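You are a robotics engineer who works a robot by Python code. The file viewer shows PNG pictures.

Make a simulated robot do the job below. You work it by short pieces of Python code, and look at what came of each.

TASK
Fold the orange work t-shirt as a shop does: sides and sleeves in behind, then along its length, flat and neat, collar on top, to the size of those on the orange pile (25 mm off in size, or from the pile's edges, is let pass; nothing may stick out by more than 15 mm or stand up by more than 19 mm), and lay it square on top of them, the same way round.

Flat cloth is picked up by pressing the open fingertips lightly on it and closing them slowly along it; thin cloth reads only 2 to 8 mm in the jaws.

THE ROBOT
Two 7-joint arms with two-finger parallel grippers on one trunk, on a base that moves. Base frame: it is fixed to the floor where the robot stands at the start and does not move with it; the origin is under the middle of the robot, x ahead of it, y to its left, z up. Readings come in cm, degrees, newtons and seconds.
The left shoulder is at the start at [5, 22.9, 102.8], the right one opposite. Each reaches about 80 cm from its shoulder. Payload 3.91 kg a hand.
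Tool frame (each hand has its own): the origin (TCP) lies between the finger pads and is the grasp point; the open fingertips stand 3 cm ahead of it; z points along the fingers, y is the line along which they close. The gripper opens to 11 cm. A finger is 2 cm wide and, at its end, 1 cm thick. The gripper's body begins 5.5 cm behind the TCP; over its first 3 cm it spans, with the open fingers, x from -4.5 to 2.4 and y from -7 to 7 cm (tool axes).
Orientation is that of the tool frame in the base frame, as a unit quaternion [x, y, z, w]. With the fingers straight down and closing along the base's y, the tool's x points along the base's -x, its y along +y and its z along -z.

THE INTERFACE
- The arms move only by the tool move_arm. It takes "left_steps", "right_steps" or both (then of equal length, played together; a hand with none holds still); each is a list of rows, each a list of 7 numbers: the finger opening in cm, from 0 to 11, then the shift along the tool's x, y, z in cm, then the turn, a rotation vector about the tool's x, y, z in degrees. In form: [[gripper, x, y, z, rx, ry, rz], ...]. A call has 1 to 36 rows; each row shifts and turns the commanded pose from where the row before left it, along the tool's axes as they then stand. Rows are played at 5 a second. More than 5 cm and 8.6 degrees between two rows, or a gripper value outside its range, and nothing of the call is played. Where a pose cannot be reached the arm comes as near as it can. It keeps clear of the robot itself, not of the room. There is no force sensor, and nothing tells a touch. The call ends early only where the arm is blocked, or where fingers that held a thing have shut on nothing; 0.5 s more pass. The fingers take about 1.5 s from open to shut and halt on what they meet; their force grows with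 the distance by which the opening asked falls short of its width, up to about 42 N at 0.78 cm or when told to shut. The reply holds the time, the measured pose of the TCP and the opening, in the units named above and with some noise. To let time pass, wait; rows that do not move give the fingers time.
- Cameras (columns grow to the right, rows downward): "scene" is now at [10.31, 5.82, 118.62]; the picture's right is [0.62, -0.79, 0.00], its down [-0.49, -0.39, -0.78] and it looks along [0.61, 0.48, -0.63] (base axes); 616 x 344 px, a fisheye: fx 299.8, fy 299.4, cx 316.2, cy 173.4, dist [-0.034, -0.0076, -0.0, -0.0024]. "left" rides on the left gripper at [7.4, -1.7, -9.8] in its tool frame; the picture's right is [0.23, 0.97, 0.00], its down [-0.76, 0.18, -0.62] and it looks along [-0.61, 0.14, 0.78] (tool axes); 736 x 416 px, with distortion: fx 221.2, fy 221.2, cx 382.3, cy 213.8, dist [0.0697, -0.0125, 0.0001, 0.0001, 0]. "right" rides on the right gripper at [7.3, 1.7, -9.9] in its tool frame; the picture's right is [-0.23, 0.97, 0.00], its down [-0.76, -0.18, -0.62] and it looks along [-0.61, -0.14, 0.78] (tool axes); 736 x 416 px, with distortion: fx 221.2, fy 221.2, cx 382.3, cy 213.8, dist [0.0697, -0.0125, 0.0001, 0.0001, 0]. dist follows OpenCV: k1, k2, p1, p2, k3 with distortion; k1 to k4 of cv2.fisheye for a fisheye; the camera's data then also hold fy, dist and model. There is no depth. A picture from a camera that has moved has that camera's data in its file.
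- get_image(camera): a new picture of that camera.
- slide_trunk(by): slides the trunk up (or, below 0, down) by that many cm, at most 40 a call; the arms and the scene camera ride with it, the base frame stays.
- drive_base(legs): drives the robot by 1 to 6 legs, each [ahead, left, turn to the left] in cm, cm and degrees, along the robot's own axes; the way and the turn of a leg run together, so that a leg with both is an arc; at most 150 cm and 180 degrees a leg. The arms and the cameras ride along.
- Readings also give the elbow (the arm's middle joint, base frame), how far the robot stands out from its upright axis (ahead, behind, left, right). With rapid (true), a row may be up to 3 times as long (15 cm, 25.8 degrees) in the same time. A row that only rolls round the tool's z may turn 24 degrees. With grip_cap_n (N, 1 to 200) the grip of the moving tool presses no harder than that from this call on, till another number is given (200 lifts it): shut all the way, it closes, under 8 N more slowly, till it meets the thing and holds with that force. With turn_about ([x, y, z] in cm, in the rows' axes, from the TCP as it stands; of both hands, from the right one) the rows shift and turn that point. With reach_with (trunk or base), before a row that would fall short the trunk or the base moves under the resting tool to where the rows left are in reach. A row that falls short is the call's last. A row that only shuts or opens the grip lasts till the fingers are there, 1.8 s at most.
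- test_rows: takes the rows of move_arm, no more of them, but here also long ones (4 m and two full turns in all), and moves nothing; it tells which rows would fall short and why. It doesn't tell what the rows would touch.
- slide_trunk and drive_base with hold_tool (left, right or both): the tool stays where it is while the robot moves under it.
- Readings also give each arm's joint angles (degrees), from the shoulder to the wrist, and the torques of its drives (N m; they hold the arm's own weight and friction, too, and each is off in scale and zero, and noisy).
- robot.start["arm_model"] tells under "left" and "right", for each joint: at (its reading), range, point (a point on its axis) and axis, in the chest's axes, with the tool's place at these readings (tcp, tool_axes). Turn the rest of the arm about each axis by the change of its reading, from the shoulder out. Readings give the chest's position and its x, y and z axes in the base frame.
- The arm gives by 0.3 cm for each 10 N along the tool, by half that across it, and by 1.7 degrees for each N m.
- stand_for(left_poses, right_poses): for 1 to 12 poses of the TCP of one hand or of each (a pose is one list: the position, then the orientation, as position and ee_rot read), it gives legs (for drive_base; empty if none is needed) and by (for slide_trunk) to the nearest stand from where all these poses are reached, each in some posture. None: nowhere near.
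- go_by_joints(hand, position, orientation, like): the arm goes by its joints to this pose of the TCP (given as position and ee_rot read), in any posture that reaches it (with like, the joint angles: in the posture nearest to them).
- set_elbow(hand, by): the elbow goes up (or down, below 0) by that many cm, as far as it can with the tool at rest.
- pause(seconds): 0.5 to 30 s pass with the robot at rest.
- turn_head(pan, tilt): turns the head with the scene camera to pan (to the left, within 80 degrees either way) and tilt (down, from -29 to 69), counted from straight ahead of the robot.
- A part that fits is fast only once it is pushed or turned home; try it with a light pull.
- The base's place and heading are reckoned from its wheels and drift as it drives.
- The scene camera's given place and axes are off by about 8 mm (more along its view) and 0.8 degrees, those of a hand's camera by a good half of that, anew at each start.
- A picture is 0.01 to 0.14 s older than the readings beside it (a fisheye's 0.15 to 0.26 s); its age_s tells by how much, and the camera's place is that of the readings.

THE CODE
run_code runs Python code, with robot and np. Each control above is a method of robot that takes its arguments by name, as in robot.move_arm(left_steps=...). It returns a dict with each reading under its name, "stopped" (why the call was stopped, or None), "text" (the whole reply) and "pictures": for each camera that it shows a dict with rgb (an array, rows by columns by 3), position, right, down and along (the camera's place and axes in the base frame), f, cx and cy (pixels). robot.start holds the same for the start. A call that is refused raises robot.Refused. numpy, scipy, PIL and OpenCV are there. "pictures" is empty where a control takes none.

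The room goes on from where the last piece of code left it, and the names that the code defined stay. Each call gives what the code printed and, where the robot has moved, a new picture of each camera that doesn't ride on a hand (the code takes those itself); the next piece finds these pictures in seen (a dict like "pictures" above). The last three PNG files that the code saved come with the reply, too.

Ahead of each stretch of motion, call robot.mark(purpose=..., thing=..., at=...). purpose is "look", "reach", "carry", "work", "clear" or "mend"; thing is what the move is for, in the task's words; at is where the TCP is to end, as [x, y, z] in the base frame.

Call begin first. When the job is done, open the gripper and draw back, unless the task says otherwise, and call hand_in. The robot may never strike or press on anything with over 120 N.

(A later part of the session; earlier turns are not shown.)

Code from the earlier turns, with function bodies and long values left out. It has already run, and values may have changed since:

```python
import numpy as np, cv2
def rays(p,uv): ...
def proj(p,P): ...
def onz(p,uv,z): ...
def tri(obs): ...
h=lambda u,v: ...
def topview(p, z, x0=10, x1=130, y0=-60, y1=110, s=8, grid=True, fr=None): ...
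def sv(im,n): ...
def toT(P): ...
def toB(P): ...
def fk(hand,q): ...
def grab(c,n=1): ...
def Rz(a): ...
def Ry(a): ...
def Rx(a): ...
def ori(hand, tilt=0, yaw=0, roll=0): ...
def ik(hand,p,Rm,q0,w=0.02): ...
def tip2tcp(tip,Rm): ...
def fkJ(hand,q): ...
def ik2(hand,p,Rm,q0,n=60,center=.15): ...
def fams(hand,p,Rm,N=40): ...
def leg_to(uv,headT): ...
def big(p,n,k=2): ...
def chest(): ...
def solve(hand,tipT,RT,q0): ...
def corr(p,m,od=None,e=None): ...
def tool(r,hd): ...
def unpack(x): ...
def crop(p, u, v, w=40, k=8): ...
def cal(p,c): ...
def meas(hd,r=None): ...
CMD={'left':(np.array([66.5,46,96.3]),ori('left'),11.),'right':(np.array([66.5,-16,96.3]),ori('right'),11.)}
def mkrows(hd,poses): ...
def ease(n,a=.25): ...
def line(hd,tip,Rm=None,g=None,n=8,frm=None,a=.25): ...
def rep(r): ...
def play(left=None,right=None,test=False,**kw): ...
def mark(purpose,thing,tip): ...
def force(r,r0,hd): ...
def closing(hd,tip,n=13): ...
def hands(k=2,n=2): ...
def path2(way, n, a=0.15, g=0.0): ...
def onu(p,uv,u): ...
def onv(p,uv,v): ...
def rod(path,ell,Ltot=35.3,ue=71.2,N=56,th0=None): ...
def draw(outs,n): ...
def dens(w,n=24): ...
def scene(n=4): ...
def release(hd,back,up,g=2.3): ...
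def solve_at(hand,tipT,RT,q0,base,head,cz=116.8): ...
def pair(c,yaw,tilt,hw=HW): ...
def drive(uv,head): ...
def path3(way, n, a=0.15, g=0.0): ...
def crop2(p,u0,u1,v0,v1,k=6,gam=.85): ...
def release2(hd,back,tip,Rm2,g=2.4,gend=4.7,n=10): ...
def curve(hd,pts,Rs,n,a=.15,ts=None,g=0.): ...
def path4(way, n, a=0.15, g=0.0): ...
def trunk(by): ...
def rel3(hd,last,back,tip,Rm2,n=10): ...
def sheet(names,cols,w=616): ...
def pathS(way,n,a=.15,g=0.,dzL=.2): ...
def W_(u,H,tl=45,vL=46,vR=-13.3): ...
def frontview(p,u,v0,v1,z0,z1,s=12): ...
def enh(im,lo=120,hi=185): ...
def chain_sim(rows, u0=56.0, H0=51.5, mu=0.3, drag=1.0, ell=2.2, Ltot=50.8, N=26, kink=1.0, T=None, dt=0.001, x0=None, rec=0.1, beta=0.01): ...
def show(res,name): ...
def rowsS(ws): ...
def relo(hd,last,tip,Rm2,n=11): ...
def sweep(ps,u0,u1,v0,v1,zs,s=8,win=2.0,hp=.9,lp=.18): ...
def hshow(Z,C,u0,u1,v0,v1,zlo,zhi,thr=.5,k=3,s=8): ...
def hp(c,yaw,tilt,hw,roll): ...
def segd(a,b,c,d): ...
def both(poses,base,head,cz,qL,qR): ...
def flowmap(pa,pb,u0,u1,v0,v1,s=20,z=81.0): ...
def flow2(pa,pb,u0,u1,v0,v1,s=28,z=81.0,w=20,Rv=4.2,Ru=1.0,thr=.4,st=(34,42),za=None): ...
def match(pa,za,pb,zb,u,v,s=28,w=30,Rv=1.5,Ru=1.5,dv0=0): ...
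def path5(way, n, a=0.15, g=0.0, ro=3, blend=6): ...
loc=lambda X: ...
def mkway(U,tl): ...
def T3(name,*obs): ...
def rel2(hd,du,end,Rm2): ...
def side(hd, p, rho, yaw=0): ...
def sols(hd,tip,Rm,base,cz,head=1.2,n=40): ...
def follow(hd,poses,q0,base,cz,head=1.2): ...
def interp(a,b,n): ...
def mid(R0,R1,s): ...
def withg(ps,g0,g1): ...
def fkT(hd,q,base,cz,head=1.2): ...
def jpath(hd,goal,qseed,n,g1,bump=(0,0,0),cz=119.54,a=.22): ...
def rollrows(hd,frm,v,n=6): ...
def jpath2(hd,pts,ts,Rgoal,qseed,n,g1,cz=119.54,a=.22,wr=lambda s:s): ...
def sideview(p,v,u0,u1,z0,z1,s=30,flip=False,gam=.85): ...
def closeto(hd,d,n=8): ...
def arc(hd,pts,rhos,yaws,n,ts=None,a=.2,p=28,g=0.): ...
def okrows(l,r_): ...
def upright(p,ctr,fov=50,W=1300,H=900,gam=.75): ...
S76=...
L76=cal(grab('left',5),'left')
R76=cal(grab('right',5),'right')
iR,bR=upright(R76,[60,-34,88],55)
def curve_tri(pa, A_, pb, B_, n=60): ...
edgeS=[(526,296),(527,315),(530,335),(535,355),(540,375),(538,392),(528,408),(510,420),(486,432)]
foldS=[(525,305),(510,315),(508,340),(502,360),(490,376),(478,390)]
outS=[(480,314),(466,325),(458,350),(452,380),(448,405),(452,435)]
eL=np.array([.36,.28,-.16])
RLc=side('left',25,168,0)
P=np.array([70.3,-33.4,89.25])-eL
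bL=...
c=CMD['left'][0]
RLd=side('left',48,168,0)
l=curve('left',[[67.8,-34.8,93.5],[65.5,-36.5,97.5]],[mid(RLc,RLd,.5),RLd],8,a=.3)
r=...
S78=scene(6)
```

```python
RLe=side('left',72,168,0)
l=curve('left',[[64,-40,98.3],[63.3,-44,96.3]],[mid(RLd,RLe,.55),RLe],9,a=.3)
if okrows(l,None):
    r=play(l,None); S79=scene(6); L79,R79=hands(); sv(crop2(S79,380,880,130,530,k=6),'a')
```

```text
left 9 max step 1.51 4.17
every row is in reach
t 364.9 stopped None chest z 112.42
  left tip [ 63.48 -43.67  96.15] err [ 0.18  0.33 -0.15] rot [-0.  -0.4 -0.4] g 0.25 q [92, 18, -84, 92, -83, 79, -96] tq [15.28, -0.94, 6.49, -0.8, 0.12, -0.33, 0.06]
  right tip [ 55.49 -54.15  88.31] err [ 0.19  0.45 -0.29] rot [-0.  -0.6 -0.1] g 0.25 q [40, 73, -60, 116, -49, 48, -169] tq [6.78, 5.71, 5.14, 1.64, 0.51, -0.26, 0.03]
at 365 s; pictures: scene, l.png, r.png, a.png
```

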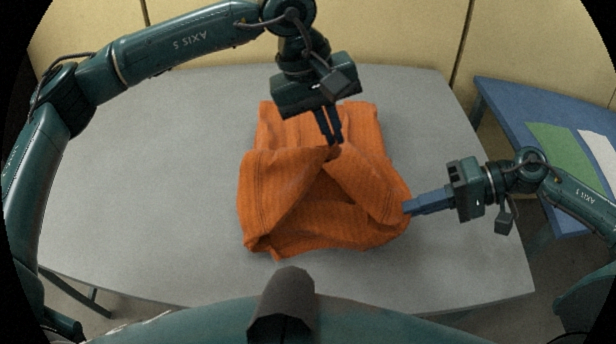

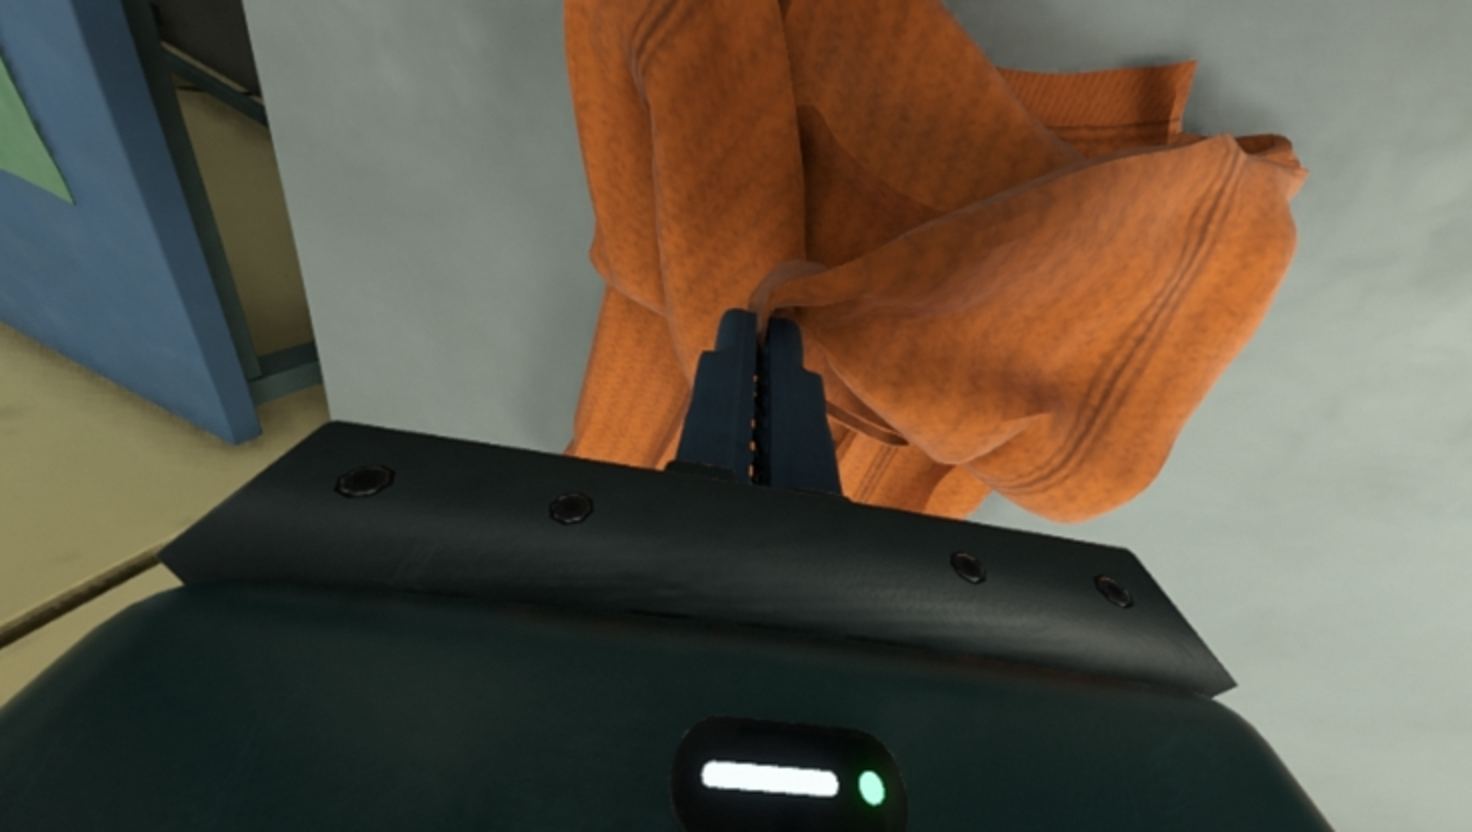

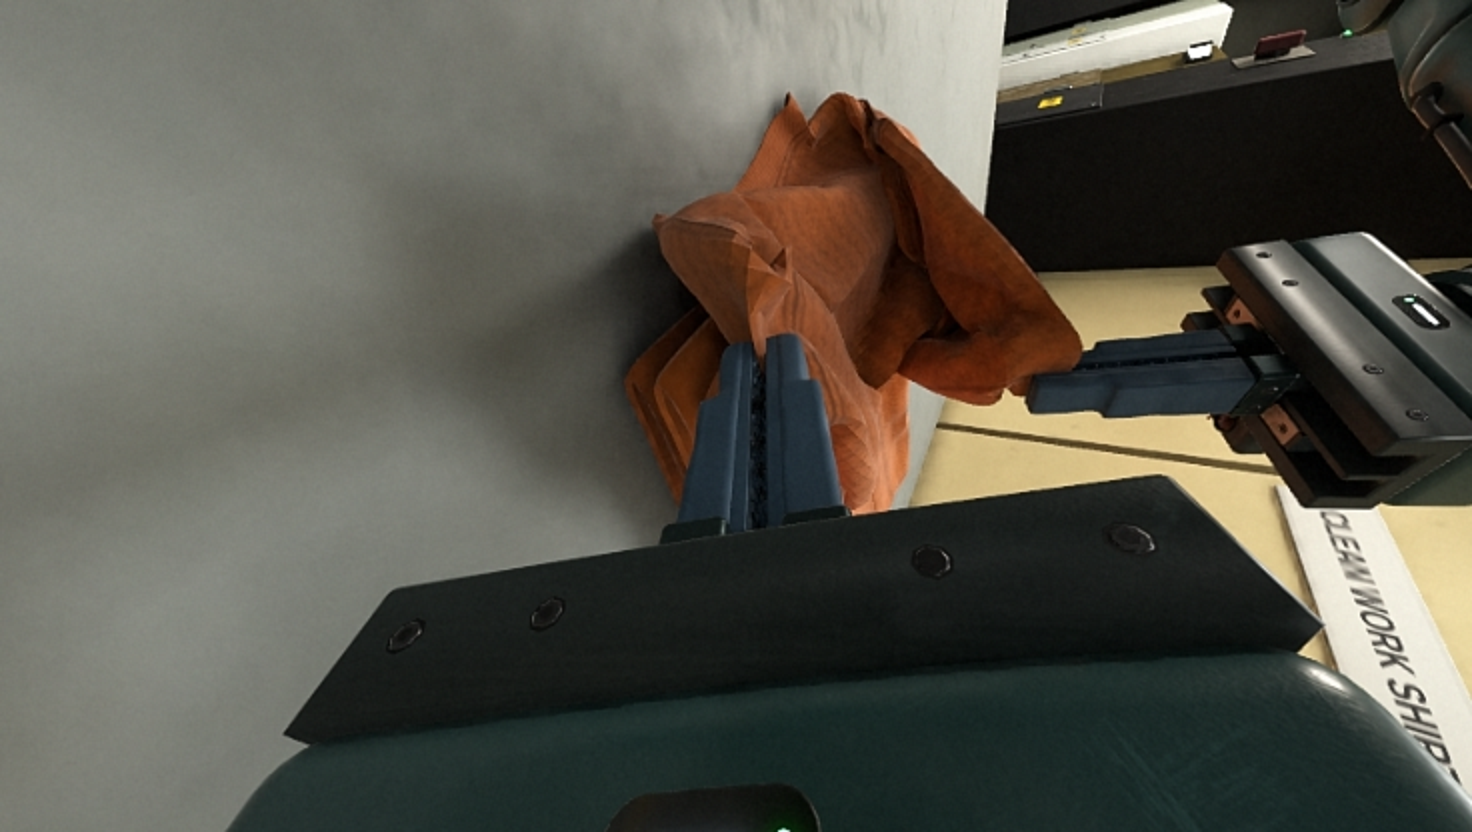

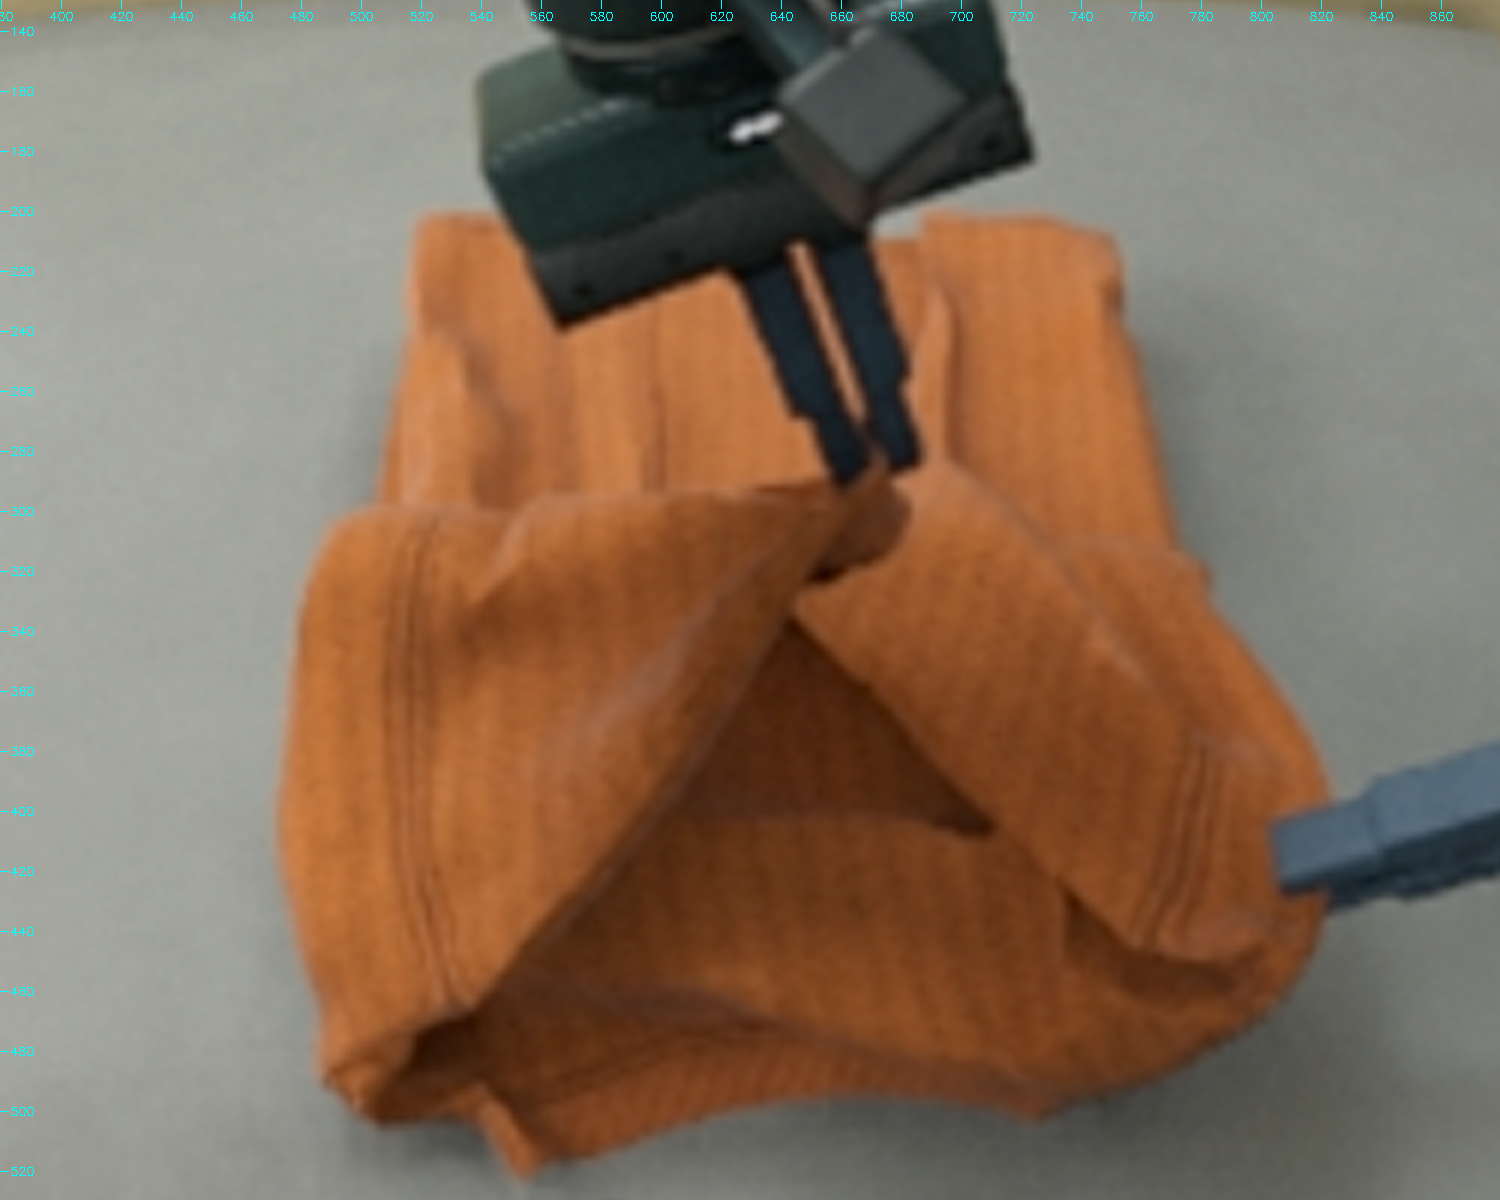

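```python
RLf=side('left',98,168,0)
l=curve('left',[[65.2,-44.8,93.2],[64.0,-47.2,90.6]],[mid(RLe,RLf,.55),RLf],8,a=.3)
if okrows(l,None):
    r=play(l,None); S80=scene(6); L80,R80=hands(); sv(crop2(S80,380,880,130,530,k=6),'a')
```

```text
left 8 max step 1.51 5.05
every row is in reach
t 367.0 stopped None chest z 112.42
  left tip [ 64.21 -46.88  90.45] err [ 0.21  0.32 -0.15] rot [-0.3 -0.5 -0.6] g 0.25 q [94, -6, -96, 69, -87, 93, -95] tq [15.19, 0.19, 5.69, -0.91, -0.02, 0.11, 0.03]
  right tip [ 55.49 -54.14  88.31] err [ 0.19  0.46 -0.29] rot [-0.  -0.6 -0.1] g 0.25 q [40, 73, -60, 116, -49, 48, -169] tq [6.52, 6.0, 5.14, 1.69, 0.5, -0.28, 0.05]
at 367 s; pictures: scene, l.png, r.png, a.png
```

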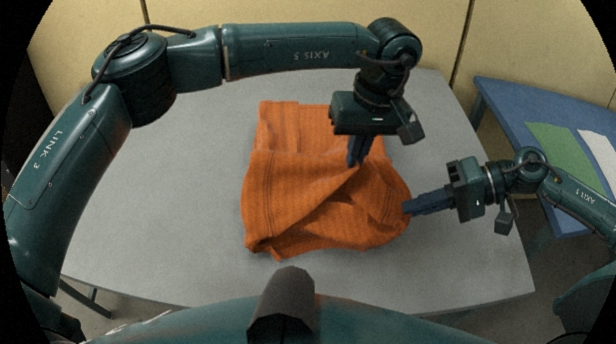

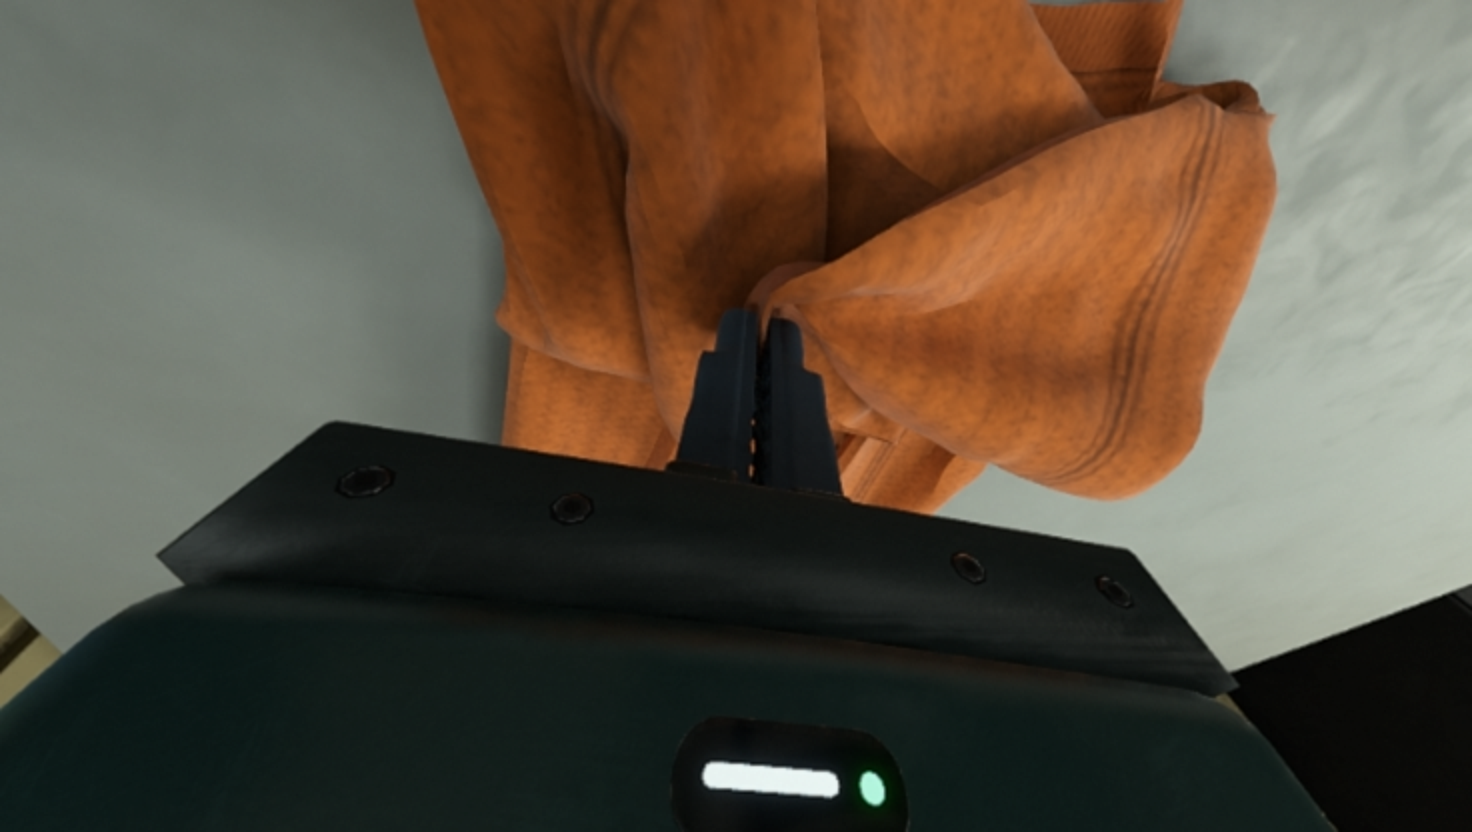

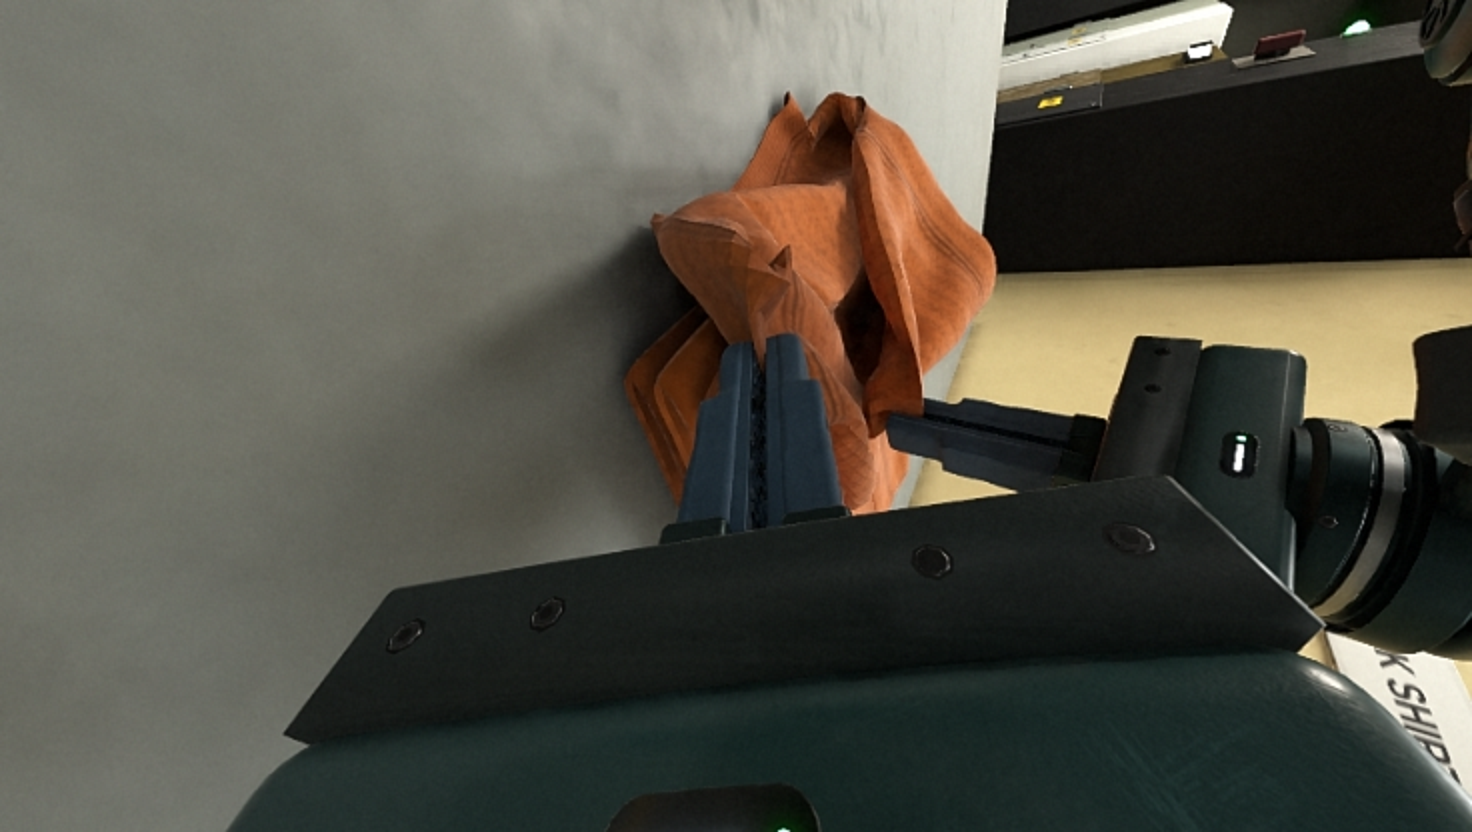

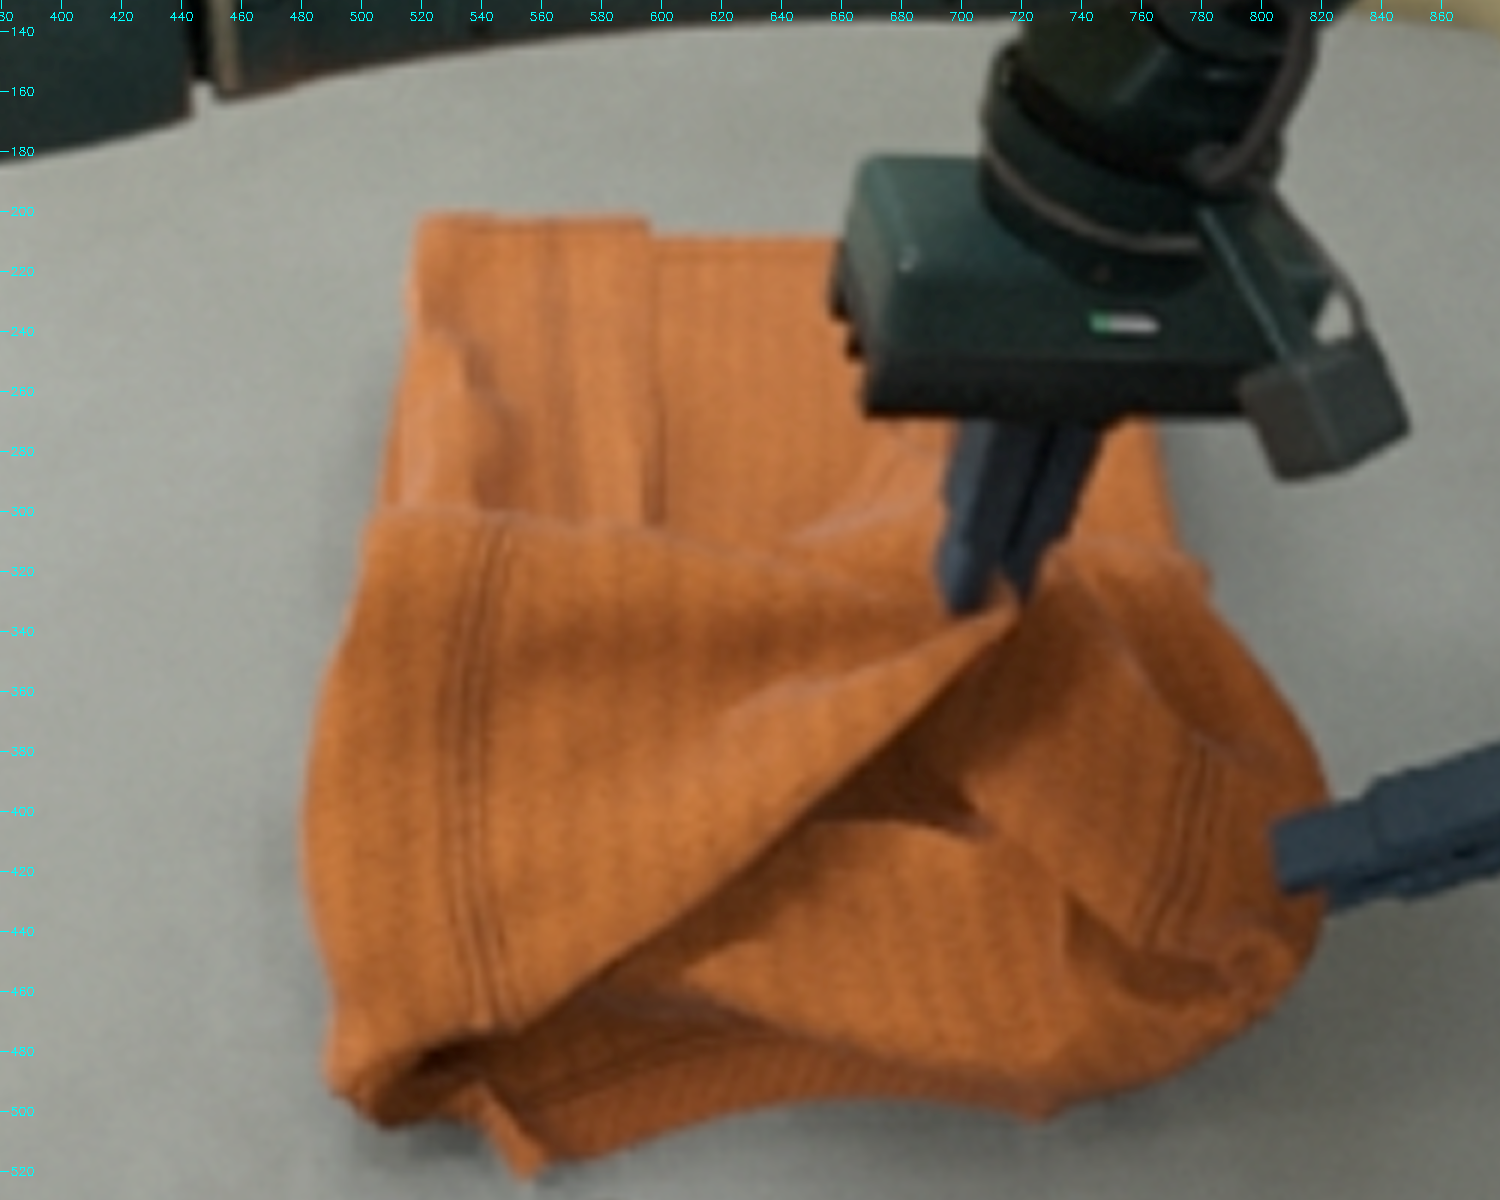

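```python
L80=cal(grab('left',5),'left'); R80=cal(grab('right',5),'right')
T3('L collar tip',(S80,(555,521)),(R80,(789,93)))
T3('R collar tip',(S80,(727,502)),(R80,(653,217)))
T3('L shoulder pt',(S80,(553,473)),(L80,(1200,97)))
T3('L fold top',(S80,(489,490)),(L80,(1274,116)))
for o in curve_tri(L80,[(1277,180),(1250,280),(1205,380),(1190,455)],S80,[(490,490),(490,460),(482,430),(480,400),(487,365),(497,335),(503,305)]): print('left edge',o)
for o in curve_tri(L80,[(1195,180),(1160,270),(1130,350),(1115,420),(1080,475)],S80,[(547,470),(538,430),(533,390),(536,350),(545,310)]): print('seam',o)
iR,bR=upright(R80,[62,-42,89],60); sv(iR,'c'); iL,bL=upright(L80,[65,-42,89],70); sv(iL,'b')
```

```text
L collar tip [ 50.3 -34.4  81. ] [0.13, 0.13]
R collar tip [ 52.4 -48.7  80.7] [0.14, 0.14]
L shoulder pt [ 53.1 -34.3  84.7] [0.1, 0.1]
L fold top [ 51.9 -29.   83. ] [0.12, 0.12]
left edge ([53.7, -29.2, 85.4], 0.01)
left edge ([56.6, -28.4, 87.3], 0.01)
left edge ([60.1, -28.8, 89.7], 0.0)
left edge ([62.1, -29.9, 92.3], 0.02)
seam ([55.1, -33.4, 86.4], 0.01)
seam ([57.7, -32.8, 87.6], 0.02)
seam ([60.2, -32.7, 89.3], 0.02)
seam ([62.2, -33.2, 91.4], 0.01)
seam ([64.1, -33.3, 92.1], 0.3)
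at 367 s; pictures: c.png, b.png
```

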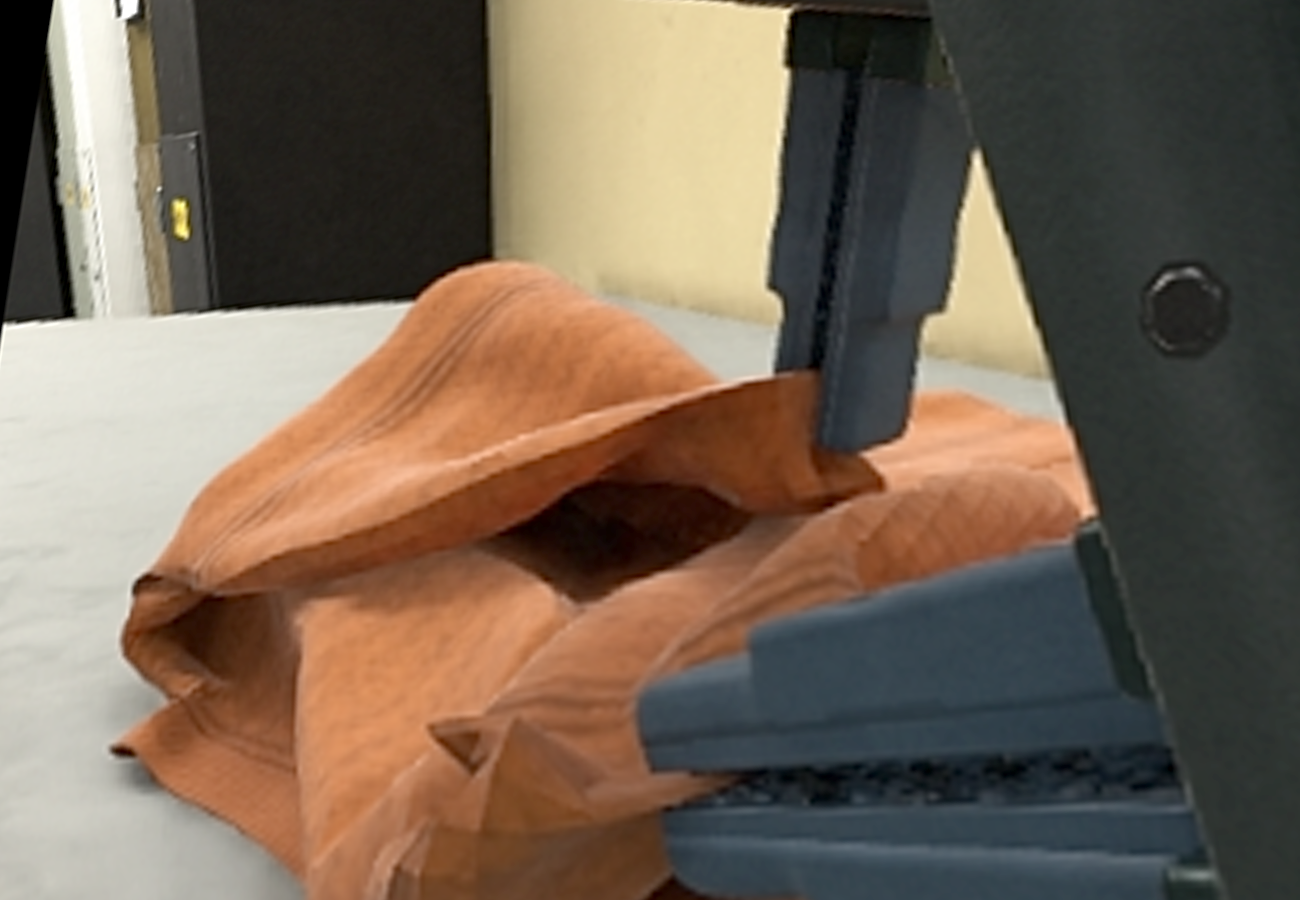

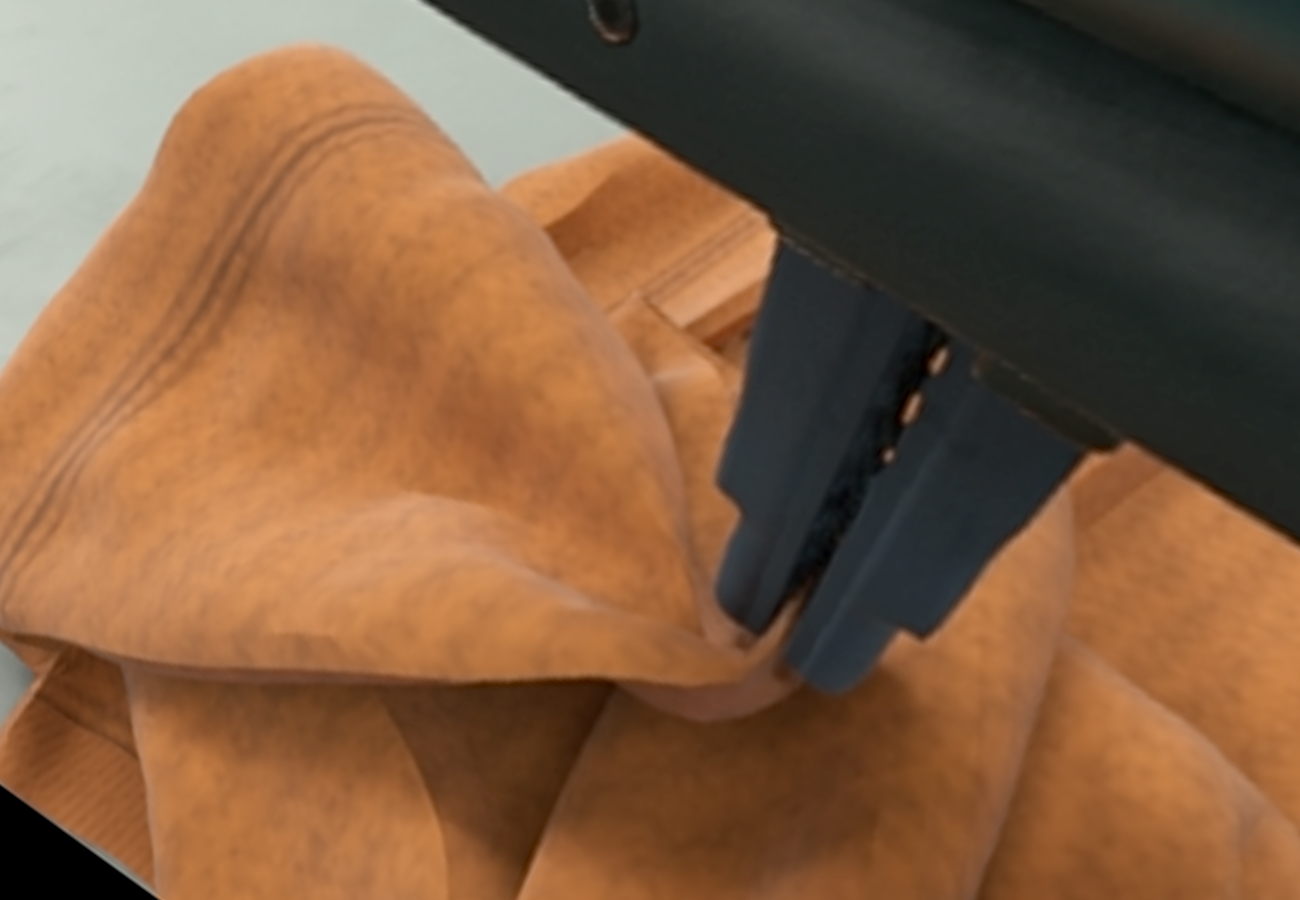

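```python
c=CMD['left'][0]
R1=side('left',92,168,0); R2=side('left',84,168,0); R3=side('left',76,168,0); R4=side('left',70,168,0)
l=[(c+[0,-.2,0],RLf,1.4),(c+[-.3,-1.0,-.1],R1,2.2),(c+[-.8,-2.2,-.1],R2,2.4),(c+[-1.2,-3.2,.1],R3,2.4),(c+[-1.4,-3.6,1.2],R4,2.4)]
sv_=CMD['left']; CMD['left']=l[-1]
RLg=side('left',34,184,0)
l2=curve('left',[[61.8,-47,95.8],[58.5,-33,96.5],[55,-23.5,90.5],[54.4,-23,87.2]],[side('left',63,170,0),side('left',48,176,0),side('left',36,183,0),RLg],20,a=.2,ts=[0,.18,.52,.84,1]); l2=withg(l2,2.4,5.2)
CMD['left']=sv_
if okrows(l+l2,None):
    mark('mend','orange work t-shirt',l2[-1][0])
    r=play(l+l2,None); S81=scene(8); L81=cal(grab('left',4),'left'); R81=cal(grab('right',4),'right')
    sv(crop2(S81,380,880,170,560,k=6),'a'); iL,bL=upright(L81,[56,-31,86],70); sv(iL,'b'); iR,bR=upright(R81,[60,-42,88],65); sv(iR,'c')
```

```text
left 25 max step 3.07 8.0
every row is in reach
t 372.7 stopped None chest z 112.03
  left tip [ 54.78 -22.57  86.91] err [ 0.38  0.43 -0.29] rot [-0.  -0.3 -0.3] g 5.17 q [50, 74, -68, 113, -51, 52, -172] tq [8.26, 4.11, 5.66, 0.94, 0.62, -0.24, 0.02]
  right tip [ 55.49 -54.15  88.31] err [ 0.19  0.45 -0.29] rot [-0.  -0.6 -0.1] g 0.25 q [40, 73, -60, 116, -49, 48, -168] tq [6.72, 5.84, 5.2, 1.45, 0.51, -0.27, 0.04]
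at 373 s; pictures: scene, a.png, b.png, c.png
```

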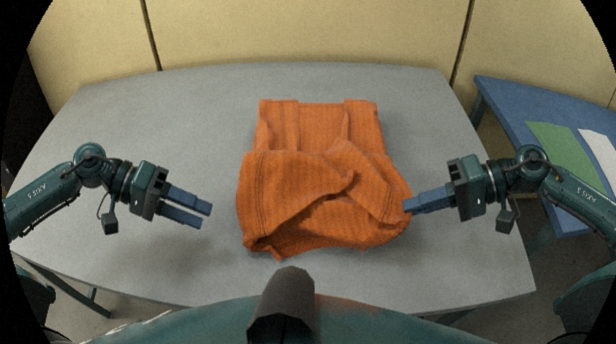

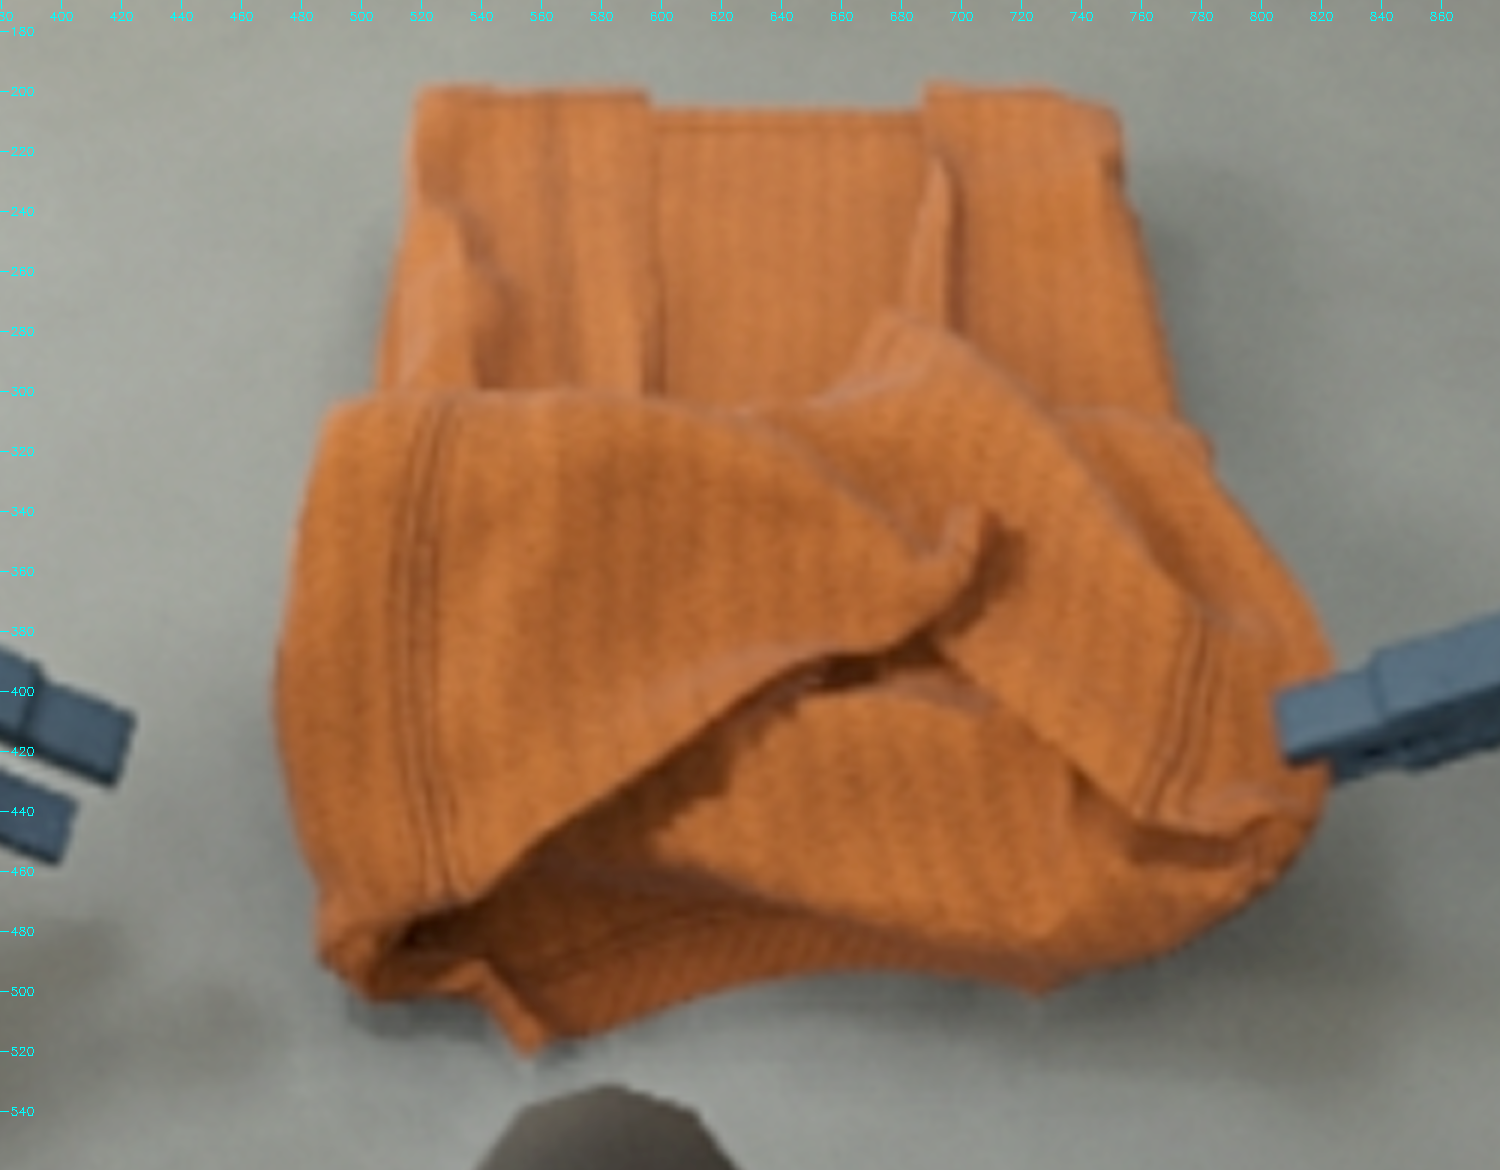

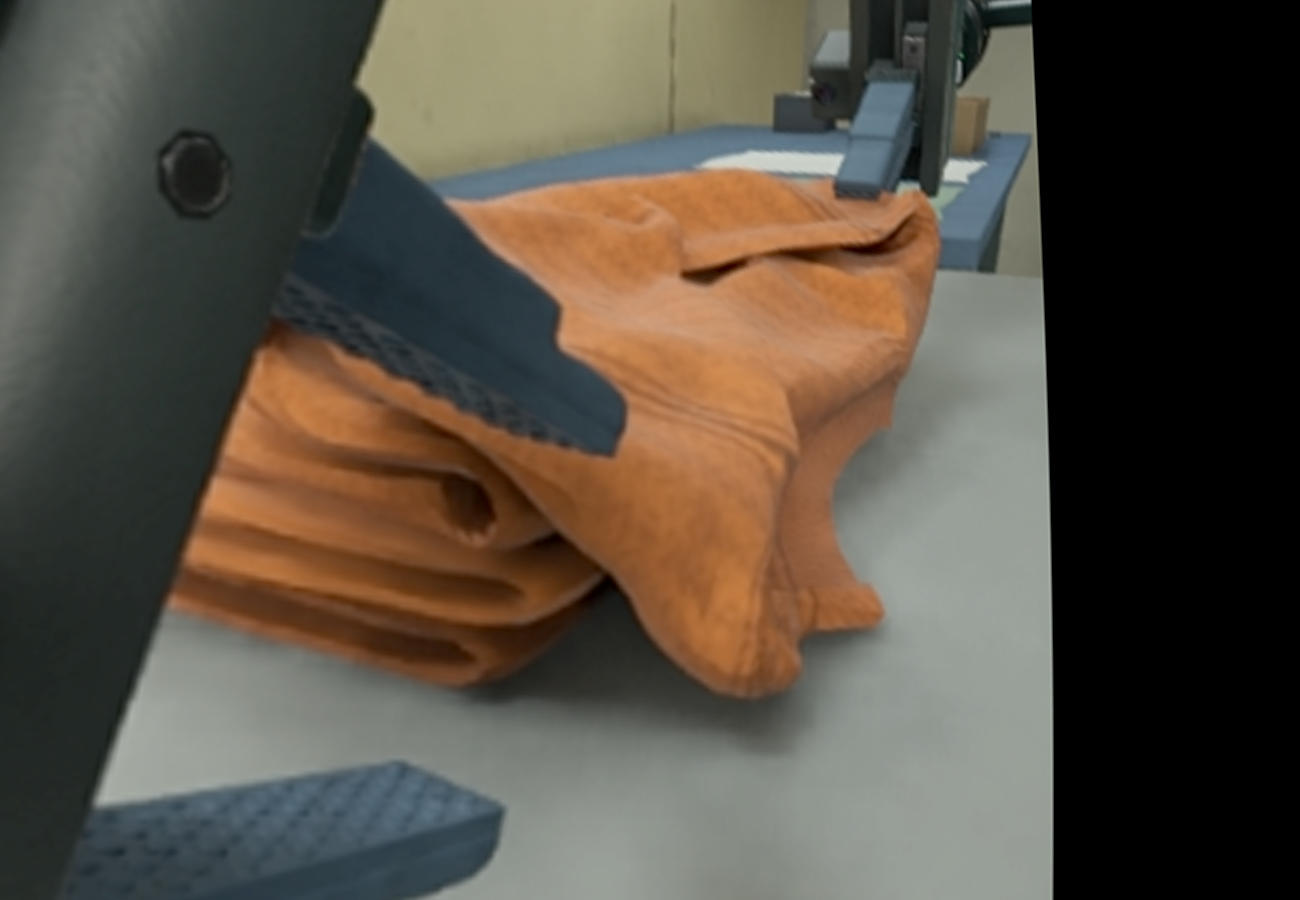

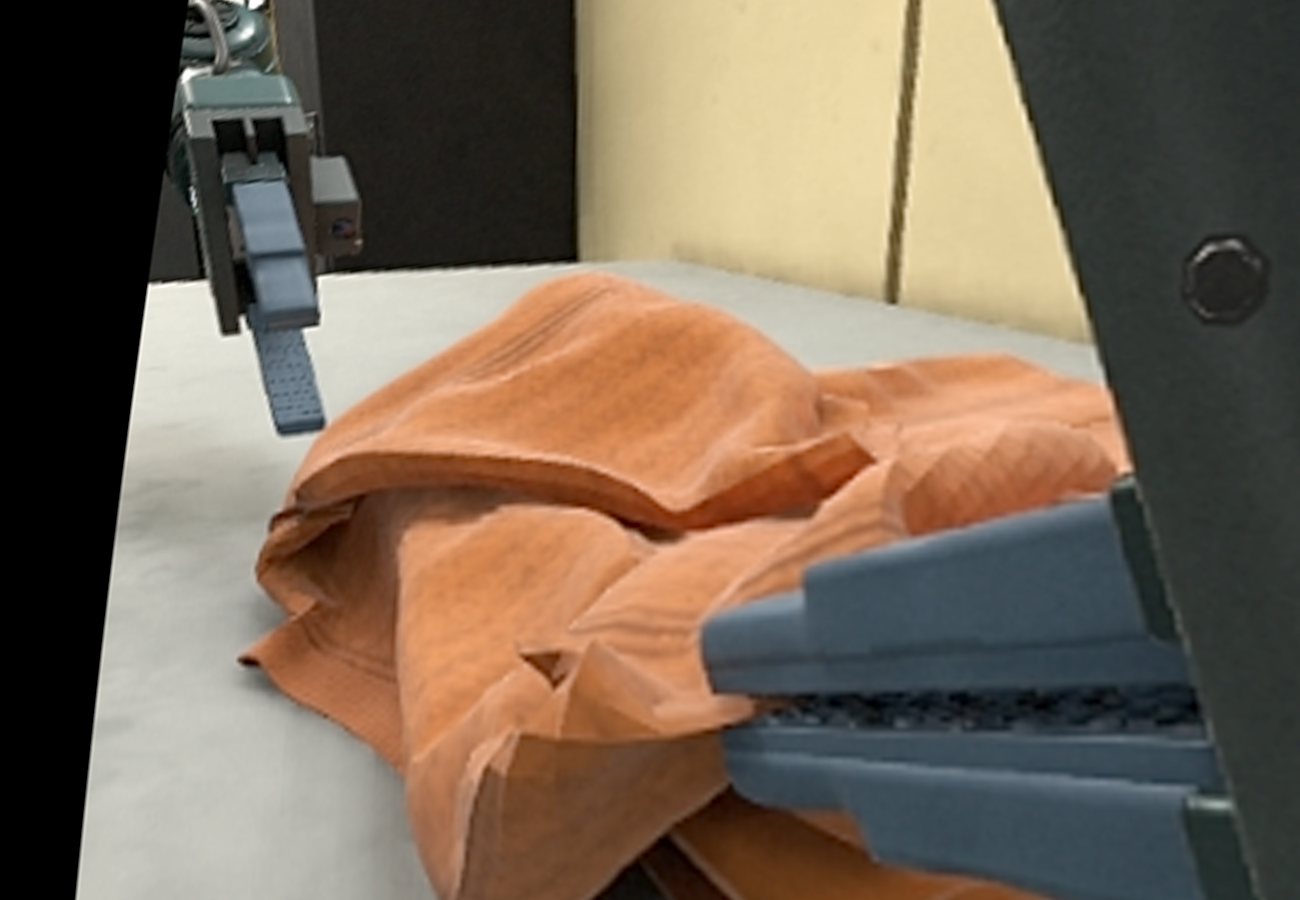

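```python
import re
names=sorted([k for k in globals() if re.fullmatch(r'S\d+[a-z]?',k) and isinstance(globals()[k],dict)],key=lambda k:int(re.sub(r'\D','',k)))
print(names)
ims=[]
for k in names:
    if int(re.sub(r'\D','',k))>60: break
    im=cv2.resize(globals()[k]['rgb'],(246,138)); cv2.putText(im,k,(3,14),0,.5,(0,255,255),1); ims.append(im)
while len(ims)%7: ims.append(np.zeros_like(ims[0]))
sv(np.vstack([np.hstack(ims[i:i+7]) for i in range(0,len(ims),7)]),'a')
```

```text
['S0c', 'S1', 'S1c', 'S2', 'S2c', 'S4', 'S5', 'S6', 'S7', 'S8', 'S9', 'S10', 'S11', 'S14', 'S15', 'S16', 'S17', 'S18', 'S19', 'S20', 'S21', 'S22', 'S23', 'S24', 'S27', 'S28', 'S30', 'S31', 'S32', 'S35', 'S36', 'S37', 'S38', 'S39', 'S40', 'S41', 'S42', 'S43', 'S44', 'S45', 'S46', 'S47', 'S48', 'S49', 'S50', 'S55', 'S60', 'S61', 'S62', 'S63', 'S64', 'S65', 'S66', 'S67', 'S68', 'S69', 'S70', 'S71', 'S72', 'S74', 'S75', 'S76', 'S77', 'S78', 'S79', 'S80', 'S81']
at 373 s; pictures: a.png
```

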